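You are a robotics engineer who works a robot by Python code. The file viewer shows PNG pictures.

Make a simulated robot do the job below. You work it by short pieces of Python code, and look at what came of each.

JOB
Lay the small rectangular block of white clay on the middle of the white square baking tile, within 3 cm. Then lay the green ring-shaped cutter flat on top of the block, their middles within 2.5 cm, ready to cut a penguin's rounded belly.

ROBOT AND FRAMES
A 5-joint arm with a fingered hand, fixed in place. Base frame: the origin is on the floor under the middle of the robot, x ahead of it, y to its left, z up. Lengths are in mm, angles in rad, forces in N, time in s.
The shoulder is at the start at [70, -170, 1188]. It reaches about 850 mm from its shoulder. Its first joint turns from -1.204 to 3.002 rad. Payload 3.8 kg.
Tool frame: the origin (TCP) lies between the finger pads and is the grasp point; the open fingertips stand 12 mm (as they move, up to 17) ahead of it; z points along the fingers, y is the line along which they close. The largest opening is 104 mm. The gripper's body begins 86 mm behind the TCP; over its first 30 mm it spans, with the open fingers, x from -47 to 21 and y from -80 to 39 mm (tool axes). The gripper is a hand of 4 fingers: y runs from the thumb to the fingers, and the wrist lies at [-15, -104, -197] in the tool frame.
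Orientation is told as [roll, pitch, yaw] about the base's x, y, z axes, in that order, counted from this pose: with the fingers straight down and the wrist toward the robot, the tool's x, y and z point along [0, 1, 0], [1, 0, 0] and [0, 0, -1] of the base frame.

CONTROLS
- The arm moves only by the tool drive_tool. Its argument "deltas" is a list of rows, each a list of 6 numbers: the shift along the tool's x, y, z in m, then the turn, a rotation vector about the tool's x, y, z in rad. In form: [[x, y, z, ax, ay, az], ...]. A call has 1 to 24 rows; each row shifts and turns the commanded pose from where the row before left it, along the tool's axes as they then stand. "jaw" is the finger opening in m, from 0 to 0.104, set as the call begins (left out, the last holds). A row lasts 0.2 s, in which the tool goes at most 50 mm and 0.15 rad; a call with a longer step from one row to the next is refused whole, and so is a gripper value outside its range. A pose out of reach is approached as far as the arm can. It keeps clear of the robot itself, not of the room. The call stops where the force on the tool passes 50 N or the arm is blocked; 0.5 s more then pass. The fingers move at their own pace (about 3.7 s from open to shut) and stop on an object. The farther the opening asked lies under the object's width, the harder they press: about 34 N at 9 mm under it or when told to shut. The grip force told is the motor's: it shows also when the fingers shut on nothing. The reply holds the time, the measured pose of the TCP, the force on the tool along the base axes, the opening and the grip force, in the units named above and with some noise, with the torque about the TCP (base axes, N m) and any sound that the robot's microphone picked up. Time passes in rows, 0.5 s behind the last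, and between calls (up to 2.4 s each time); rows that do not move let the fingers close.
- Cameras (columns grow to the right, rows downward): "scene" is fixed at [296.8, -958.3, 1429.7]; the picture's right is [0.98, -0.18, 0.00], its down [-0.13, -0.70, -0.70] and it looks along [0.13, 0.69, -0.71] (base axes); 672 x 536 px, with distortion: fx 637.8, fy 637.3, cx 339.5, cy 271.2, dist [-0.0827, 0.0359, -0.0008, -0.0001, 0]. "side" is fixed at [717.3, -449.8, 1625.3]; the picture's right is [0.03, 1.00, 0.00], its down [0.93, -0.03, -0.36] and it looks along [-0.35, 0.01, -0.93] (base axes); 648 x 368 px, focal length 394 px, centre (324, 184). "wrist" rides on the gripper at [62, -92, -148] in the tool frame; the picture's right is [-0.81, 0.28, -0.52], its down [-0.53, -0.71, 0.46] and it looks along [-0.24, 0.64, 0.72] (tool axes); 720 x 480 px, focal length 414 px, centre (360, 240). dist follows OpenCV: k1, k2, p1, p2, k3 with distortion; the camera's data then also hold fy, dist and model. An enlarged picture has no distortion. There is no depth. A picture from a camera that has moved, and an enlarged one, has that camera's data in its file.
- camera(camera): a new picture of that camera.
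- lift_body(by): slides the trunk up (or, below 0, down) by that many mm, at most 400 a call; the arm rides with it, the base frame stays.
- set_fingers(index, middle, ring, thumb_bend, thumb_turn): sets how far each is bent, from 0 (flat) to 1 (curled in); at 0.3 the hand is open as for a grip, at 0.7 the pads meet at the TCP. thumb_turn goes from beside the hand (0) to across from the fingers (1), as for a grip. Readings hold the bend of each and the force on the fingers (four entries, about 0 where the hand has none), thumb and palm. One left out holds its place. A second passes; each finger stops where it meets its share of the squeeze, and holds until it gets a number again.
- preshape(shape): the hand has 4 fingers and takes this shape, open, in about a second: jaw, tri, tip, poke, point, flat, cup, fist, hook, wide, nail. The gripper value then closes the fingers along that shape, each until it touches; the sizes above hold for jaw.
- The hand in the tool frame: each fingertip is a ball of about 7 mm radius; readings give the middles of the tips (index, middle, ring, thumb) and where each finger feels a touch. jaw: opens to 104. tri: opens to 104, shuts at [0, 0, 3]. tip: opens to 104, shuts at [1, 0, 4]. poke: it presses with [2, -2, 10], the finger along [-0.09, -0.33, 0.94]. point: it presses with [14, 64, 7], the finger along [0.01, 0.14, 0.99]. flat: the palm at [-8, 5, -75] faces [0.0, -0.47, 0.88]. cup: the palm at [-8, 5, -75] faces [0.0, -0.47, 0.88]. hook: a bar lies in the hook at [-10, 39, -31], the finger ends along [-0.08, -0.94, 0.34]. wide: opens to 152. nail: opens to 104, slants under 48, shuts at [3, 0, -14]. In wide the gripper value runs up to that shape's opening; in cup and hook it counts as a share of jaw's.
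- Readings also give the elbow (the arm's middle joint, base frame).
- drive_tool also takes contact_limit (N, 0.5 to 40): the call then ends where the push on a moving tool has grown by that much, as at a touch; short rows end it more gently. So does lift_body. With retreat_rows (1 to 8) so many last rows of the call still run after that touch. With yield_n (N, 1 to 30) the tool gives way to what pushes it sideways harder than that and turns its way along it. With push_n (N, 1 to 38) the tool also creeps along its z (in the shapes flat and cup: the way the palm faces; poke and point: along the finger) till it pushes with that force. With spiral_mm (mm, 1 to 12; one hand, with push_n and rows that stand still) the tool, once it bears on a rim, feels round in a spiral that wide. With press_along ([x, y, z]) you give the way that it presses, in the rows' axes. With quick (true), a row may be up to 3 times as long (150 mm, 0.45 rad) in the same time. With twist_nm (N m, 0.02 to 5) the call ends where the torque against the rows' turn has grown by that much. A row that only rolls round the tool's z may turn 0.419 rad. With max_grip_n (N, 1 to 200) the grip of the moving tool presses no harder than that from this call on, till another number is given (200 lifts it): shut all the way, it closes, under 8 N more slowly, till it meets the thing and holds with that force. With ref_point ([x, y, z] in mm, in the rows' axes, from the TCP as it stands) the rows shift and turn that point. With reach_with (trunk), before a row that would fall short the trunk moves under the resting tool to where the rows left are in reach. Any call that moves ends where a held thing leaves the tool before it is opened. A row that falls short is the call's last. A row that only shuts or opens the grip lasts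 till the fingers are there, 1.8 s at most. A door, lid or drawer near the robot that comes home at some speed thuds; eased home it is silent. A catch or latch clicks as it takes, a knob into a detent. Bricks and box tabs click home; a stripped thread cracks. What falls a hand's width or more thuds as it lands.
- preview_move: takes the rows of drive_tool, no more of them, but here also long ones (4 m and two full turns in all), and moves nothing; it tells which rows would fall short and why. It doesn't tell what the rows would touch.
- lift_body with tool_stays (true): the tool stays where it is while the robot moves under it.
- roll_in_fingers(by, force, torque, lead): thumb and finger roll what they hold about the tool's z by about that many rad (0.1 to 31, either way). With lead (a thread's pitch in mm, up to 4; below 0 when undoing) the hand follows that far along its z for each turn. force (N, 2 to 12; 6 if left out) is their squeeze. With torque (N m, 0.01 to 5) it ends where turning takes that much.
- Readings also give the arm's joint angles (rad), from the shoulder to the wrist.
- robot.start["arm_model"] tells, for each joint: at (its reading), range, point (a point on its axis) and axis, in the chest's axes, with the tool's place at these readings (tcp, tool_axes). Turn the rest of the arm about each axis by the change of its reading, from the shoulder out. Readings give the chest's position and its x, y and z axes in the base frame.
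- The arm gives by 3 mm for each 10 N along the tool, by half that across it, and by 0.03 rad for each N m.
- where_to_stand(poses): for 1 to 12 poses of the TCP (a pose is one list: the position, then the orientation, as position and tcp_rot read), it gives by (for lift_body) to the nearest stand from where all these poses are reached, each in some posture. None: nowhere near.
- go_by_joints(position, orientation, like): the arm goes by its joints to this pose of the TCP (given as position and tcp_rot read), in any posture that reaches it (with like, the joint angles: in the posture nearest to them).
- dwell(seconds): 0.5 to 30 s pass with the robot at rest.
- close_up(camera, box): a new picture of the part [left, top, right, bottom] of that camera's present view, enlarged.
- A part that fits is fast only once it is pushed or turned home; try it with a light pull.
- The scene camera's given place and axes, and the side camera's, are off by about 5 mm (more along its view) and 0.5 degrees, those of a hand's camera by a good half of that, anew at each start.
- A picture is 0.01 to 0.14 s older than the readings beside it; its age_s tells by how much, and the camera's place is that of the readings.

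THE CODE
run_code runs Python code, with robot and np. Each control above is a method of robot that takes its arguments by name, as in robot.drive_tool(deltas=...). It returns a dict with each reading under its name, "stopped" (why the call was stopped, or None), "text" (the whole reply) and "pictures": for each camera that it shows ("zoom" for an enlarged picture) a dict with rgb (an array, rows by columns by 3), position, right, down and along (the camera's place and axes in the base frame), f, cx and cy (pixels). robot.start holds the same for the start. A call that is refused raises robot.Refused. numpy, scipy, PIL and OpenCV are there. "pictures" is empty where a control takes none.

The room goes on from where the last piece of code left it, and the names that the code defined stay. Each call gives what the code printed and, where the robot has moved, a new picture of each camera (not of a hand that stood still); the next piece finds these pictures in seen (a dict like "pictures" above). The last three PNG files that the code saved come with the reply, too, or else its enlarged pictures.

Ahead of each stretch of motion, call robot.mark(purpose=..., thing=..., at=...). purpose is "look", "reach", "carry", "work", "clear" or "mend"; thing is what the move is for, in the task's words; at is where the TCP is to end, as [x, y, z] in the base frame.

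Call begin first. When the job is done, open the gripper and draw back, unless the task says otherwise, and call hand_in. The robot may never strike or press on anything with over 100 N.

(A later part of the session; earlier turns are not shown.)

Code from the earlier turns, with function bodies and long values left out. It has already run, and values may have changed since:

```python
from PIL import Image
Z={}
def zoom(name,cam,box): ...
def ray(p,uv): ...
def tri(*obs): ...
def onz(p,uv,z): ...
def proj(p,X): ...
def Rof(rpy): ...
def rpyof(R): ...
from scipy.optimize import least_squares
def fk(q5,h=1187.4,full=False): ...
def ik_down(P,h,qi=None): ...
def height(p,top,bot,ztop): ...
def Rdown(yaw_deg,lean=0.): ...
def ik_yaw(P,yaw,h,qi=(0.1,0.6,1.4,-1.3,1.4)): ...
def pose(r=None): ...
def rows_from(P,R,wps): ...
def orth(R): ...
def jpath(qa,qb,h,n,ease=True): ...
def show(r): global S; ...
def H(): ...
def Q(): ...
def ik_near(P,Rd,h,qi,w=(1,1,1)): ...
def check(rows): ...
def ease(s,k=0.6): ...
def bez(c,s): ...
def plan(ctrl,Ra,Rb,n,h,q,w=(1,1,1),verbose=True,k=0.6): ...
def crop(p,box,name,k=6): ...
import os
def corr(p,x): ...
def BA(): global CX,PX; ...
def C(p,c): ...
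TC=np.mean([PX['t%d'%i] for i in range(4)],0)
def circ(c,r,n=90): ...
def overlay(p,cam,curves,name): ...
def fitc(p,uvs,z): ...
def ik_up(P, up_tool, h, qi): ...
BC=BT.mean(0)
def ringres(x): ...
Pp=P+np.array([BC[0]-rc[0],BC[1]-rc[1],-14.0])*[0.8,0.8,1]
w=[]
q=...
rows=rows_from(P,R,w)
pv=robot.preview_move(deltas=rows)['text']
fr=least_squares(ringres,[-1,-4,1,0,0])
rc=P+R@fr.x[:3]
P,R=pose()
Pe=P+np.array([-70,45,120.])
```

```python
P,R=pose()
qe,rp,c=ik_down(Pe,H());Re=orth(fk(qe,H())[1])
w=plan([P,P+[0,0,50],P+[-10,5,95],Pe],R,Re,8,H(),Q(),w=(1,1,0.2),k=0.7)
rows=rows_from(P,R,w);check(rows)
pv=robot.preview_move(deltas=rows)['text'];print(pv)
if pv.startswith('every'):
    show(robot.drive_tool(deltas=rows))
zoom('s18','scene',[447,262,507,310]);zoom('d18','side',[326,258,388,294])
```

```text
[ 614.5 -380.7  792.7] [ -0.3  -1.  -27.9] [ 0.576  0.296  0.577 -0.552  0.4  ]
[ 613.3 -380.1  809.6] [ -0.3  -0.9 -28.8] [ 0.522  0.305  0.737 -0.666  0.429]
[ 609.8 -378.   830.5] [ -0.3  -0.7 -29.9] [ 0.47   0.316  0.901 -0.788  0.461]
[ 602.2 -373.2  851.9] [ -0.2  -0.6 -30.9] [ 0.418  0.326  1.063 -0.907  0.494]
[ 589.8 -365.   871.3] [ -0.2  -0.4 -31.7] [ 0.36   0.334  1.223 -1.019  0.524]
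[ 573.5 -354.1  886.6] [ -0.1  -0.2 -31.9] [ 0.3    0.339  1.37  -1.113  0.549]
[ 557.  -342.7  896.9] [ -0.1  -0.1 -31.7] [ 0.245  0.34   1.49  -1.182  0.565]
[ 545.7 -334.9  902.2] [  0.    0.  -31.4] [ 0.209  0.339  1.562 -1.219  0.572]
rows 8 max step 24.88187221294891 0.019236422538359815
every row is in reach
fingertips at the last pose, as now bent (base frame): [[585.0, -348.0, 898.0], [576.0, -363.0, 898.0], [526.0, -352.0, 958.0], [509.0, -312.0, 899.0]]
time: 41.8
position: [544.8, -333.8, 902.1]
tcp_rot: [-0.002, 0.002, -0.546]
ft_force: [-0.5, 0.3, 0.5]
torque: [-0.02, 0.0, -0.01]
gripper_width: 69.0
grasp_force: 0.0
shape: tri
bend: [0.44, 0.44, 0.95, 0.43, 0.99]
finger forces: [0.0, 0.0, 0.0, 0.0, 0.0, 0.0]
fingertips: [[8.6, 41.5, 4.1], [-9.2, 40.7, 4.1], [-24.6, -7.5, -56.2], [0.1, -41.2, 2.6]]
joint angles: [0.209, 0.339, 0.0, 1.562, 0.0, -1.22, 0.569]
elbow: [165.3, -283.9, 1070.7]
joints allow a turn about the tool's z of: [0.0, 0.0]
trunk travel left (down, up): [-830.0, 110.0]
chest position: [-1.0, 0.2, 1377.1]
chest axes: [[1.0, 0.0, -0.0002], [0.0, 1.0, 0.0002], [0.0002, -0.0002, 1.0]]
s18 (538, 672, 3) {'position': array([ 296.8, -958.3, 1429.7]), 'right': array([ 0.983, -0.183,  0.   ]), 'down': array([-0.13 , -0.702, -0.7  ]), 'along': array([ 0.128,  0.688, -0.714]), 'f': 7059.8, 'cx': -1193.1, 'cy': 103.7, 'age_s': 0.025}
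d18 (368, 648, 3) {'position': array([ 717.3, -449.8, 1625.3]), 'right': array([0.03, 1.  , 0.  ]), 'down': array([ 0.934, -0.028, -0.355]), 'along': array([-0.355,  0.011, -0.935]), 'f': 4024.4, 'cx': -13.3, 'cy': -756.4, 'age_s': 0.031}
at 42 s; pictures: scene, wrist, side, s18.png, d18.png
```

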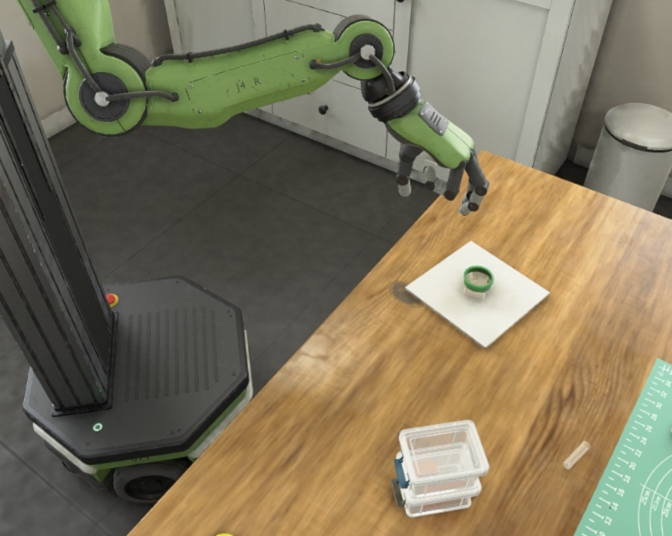

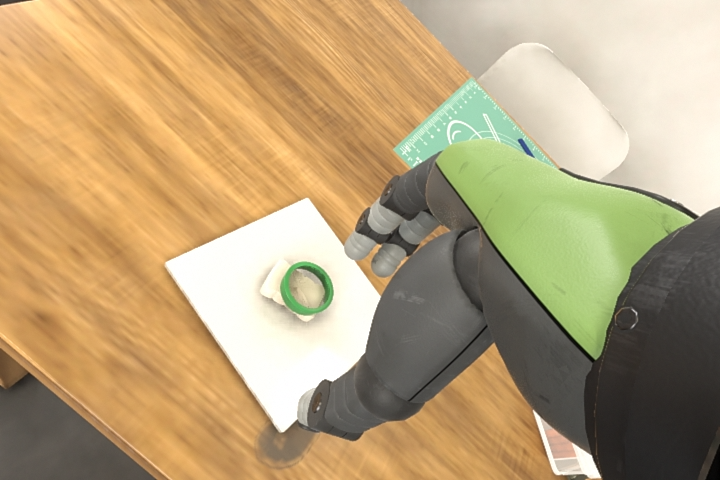

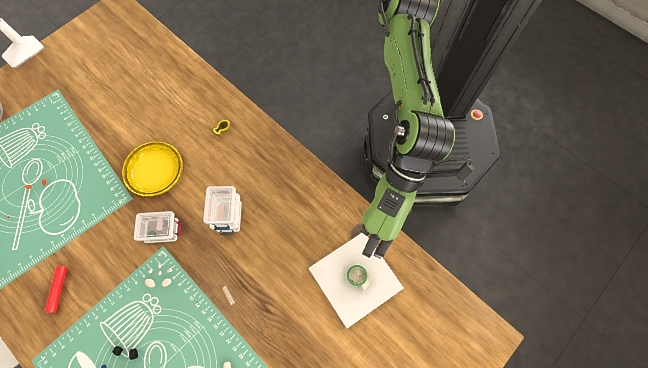

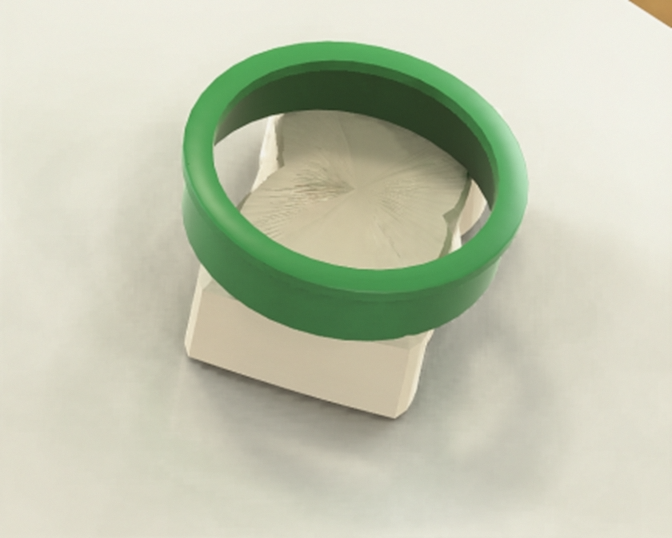

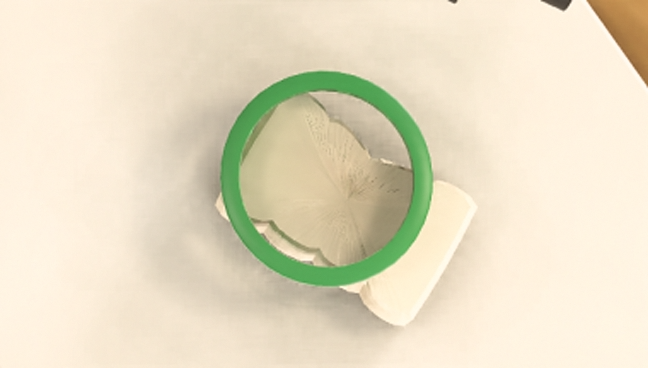

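```python
def snap(tag):
    for c in ('scene','side','wrist'):robot.camera(camera=c)
    a=zoom('s'+tag,'scene',[447,257,507,305]);b=zoom('d'+tag,'side',[326,258,388,294]);c=zoom('w'+tag,'wrist',[235,245,361,329])
    im=Image.new('RGB',(672+720,848));im.paste(Image.fromarray(a['rgb']),(0,0));im.paste(Image.fromarray(b['rgb']),(672,0));im.paste(Image.fromarray(c['rgb']),(672,368))
    for k in 'sdw':os.remove(k+tag+'.png')
    im.save('all'+tag+'.png')
snap('19')
print(robot.dwell(seconds=2)['time'])
snap('20')
```

```text
s19 (538, 672, 3) {'position': array([ 296.8, -958.3, 1429.7]), 'right': array([ 0.983, -0.183,  0.   ]), 'down': array([-0.13 , -0.702, -0.7  ]), 'along': array([ 0.128,  0.688, -0.714]), 'f': 7059.8, 'cx': -1193.1, 'cy': 158.7, 'age_s': 0.025}
d19 (368, 648, 3) {'position': array([ 717.3, -449.8, 1625.3]), 'right': array([0.03, 1.  , 0.  ]), 'down': array([ 0.934, -0.028, -0.355]), 'along': array([-0.355,  0.011, -0.935]), 'f': 4024.4, 'cx': -13.3, 'cy': -756.4, 'age_s': 0.031}
w19 (480, 720, 3) {'position': array([ 498.8, -234.6, 1048.6]), 'right': array([-0.185, -0.836,  0.517]), 'down': array([-0.886, -0.086, -0.455]), 'along': array([ 0.424, -0.543, -0.725]), 'f': 2365.7, 'cx': 714.3, 'cy': -28.6, 'age_s': 0.032}
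43.8
s20 (538, 672, 3) {'position': array([ 296.8, -958.3, 1429.7]), 'right': array([ 0.983, -0.183,  0.   ]), 'down': array([-0.13 , -0.702, -0.7  ]), 'along': array([ 0.128,  0.688, -0.714]), 'f': 7059.8, 'cx': -1193.1, 'cy': 158.7, 'age_s': 0.022}
d20 (368, 648, 3) {'position': array([ 717.3, -449.8, 1625.3]), 'right': array([0.03, 1.  , 0.  ]), 'down': array([ 0.934, -0.028, -0.355]), 'along': array([-0.355,  0.011, -0.935]), 'f': 4024.4, 'cx': -13.3, 'cy': -756.4, 'age_s': 0.028}
w20 (480, 720, 3) {'position': array([ 499.2, -234.5, 1048.6]), 'right': array([-0.184, -0.836,  0.517]), 'down': array([-0.887, -0.086, -0.454]), 'along': array([ 0.424, -0.542, -0.726]), 'f': 2365.7, 'cx': 714.3, 'cy': -28.6, 'age_s': 0.029}
at 44 s; pictures: scene, wrist, side, all19.png, all20.png
```

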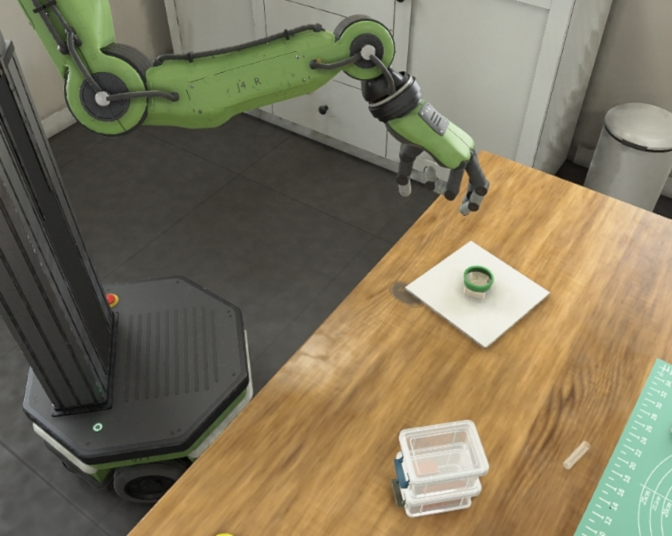

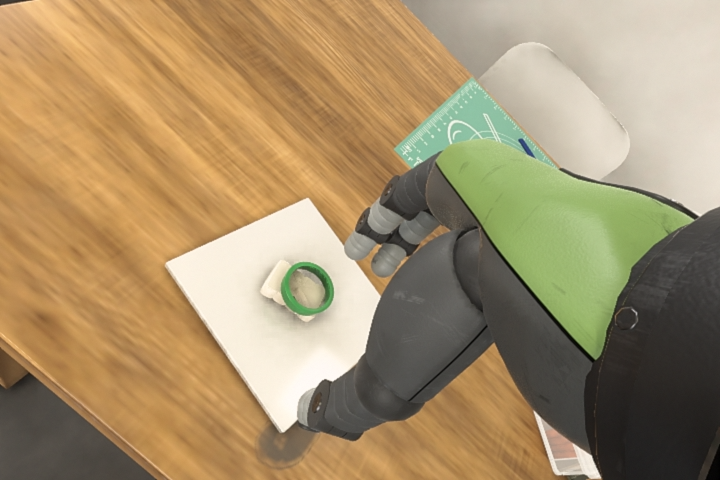

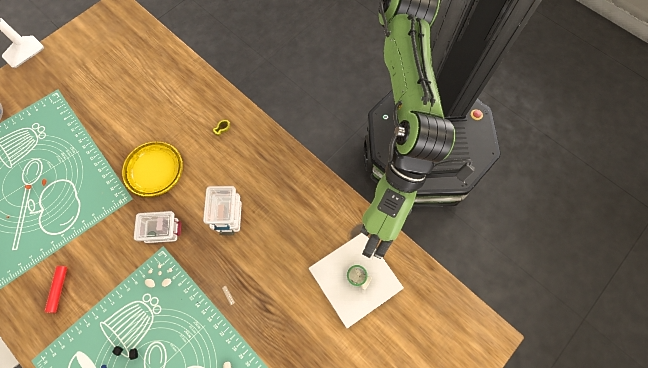

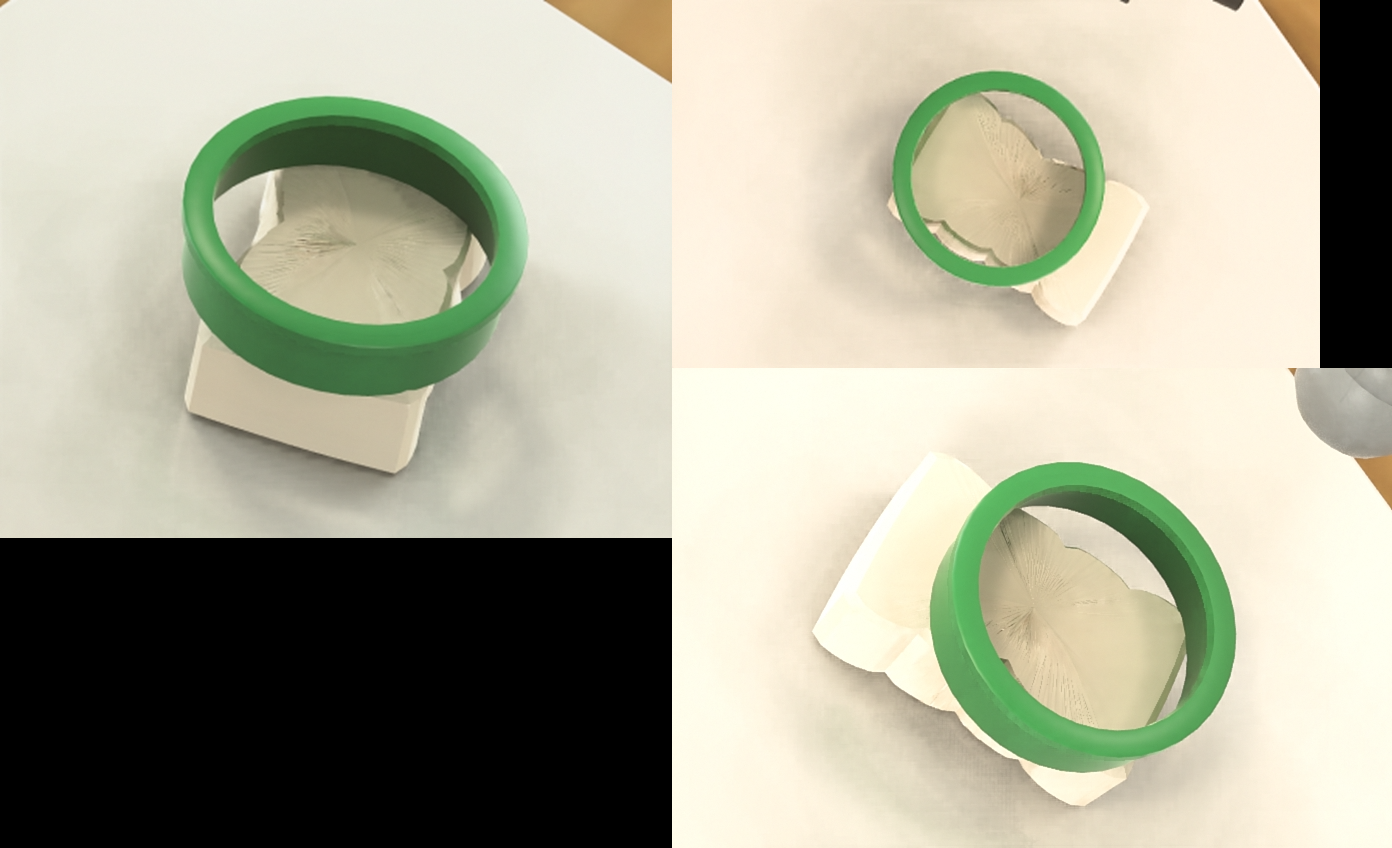

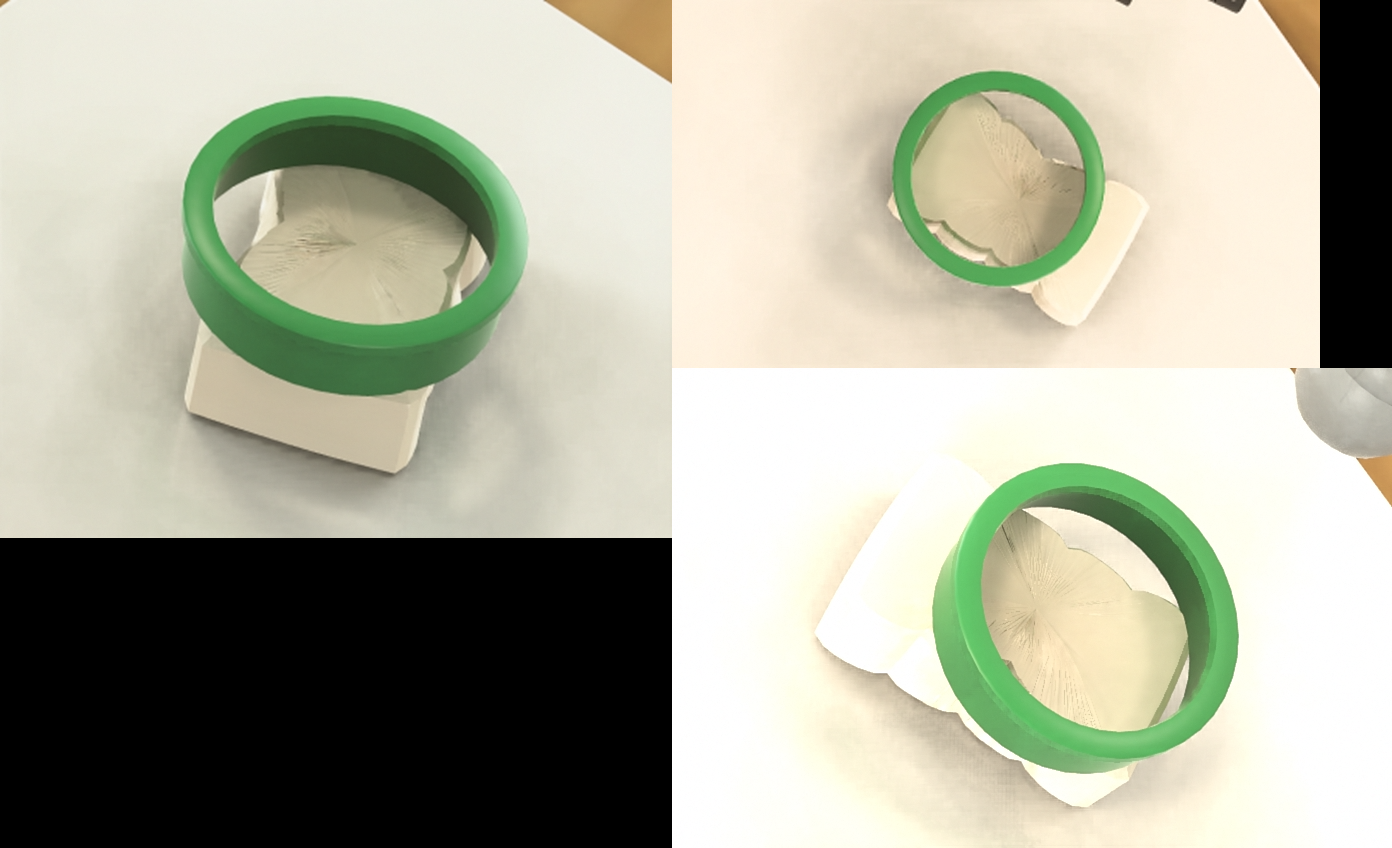

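```python
bc,e=tri((C(Z['s19'],'s'),(355,244)),(C(Z['d19'],'d'),(1019-672,198)),(C(Z['w19'],'w'),(1032-672,611-368)))
ro=[(C(Z['d19'],'d'),[(221,178),(432,178),(326,71),(326,286)],21.5),
    (C(Z['s19'],'s'),[(183,208),(333,96),(528,238),(378,348)],21.5),
    (C(Z['w19'],'w'),[(1068-672,461-368),(1236-672,635-368),(1120-672,758-368),(950-672,585-368)],21.5)]
def f(x):
    c=x[:3];n=np.array([x[3],x[4],1]);n/=np.linalg.norm(n);r=[]
    for p,uvs,rad in ro:
        for u in uvs:
            o,d=ray(p,u);X=o+d*((c-o)@n)/(d@n);r.append(np.linalg.norm(X-c)-x[5])
    return r
x=least_squares(f,[609,-380,782,0,0,21.5]).x
print('block',bc,'to tile middle',np.linalg.norm((bc-TC)[:2]));print('ring',x,'to block',np.linalg.norm(x[:2]-bc[:2]),'tilt deg',np.degrees(np.hypot(x[3],x[4])))
```

```text
block [ 612.515 -373.596  772.287] to tile middle 5.948544270684872
ring [ 609.376 -378.478  782.353    0.011   -0.031   21.863] to block 5.803825891763979 tilt deg 1.8984994990746686
at 44 s; pictures: none, as the robot has not moved
```

Request:
hand_in()

```text
Handed in.
```

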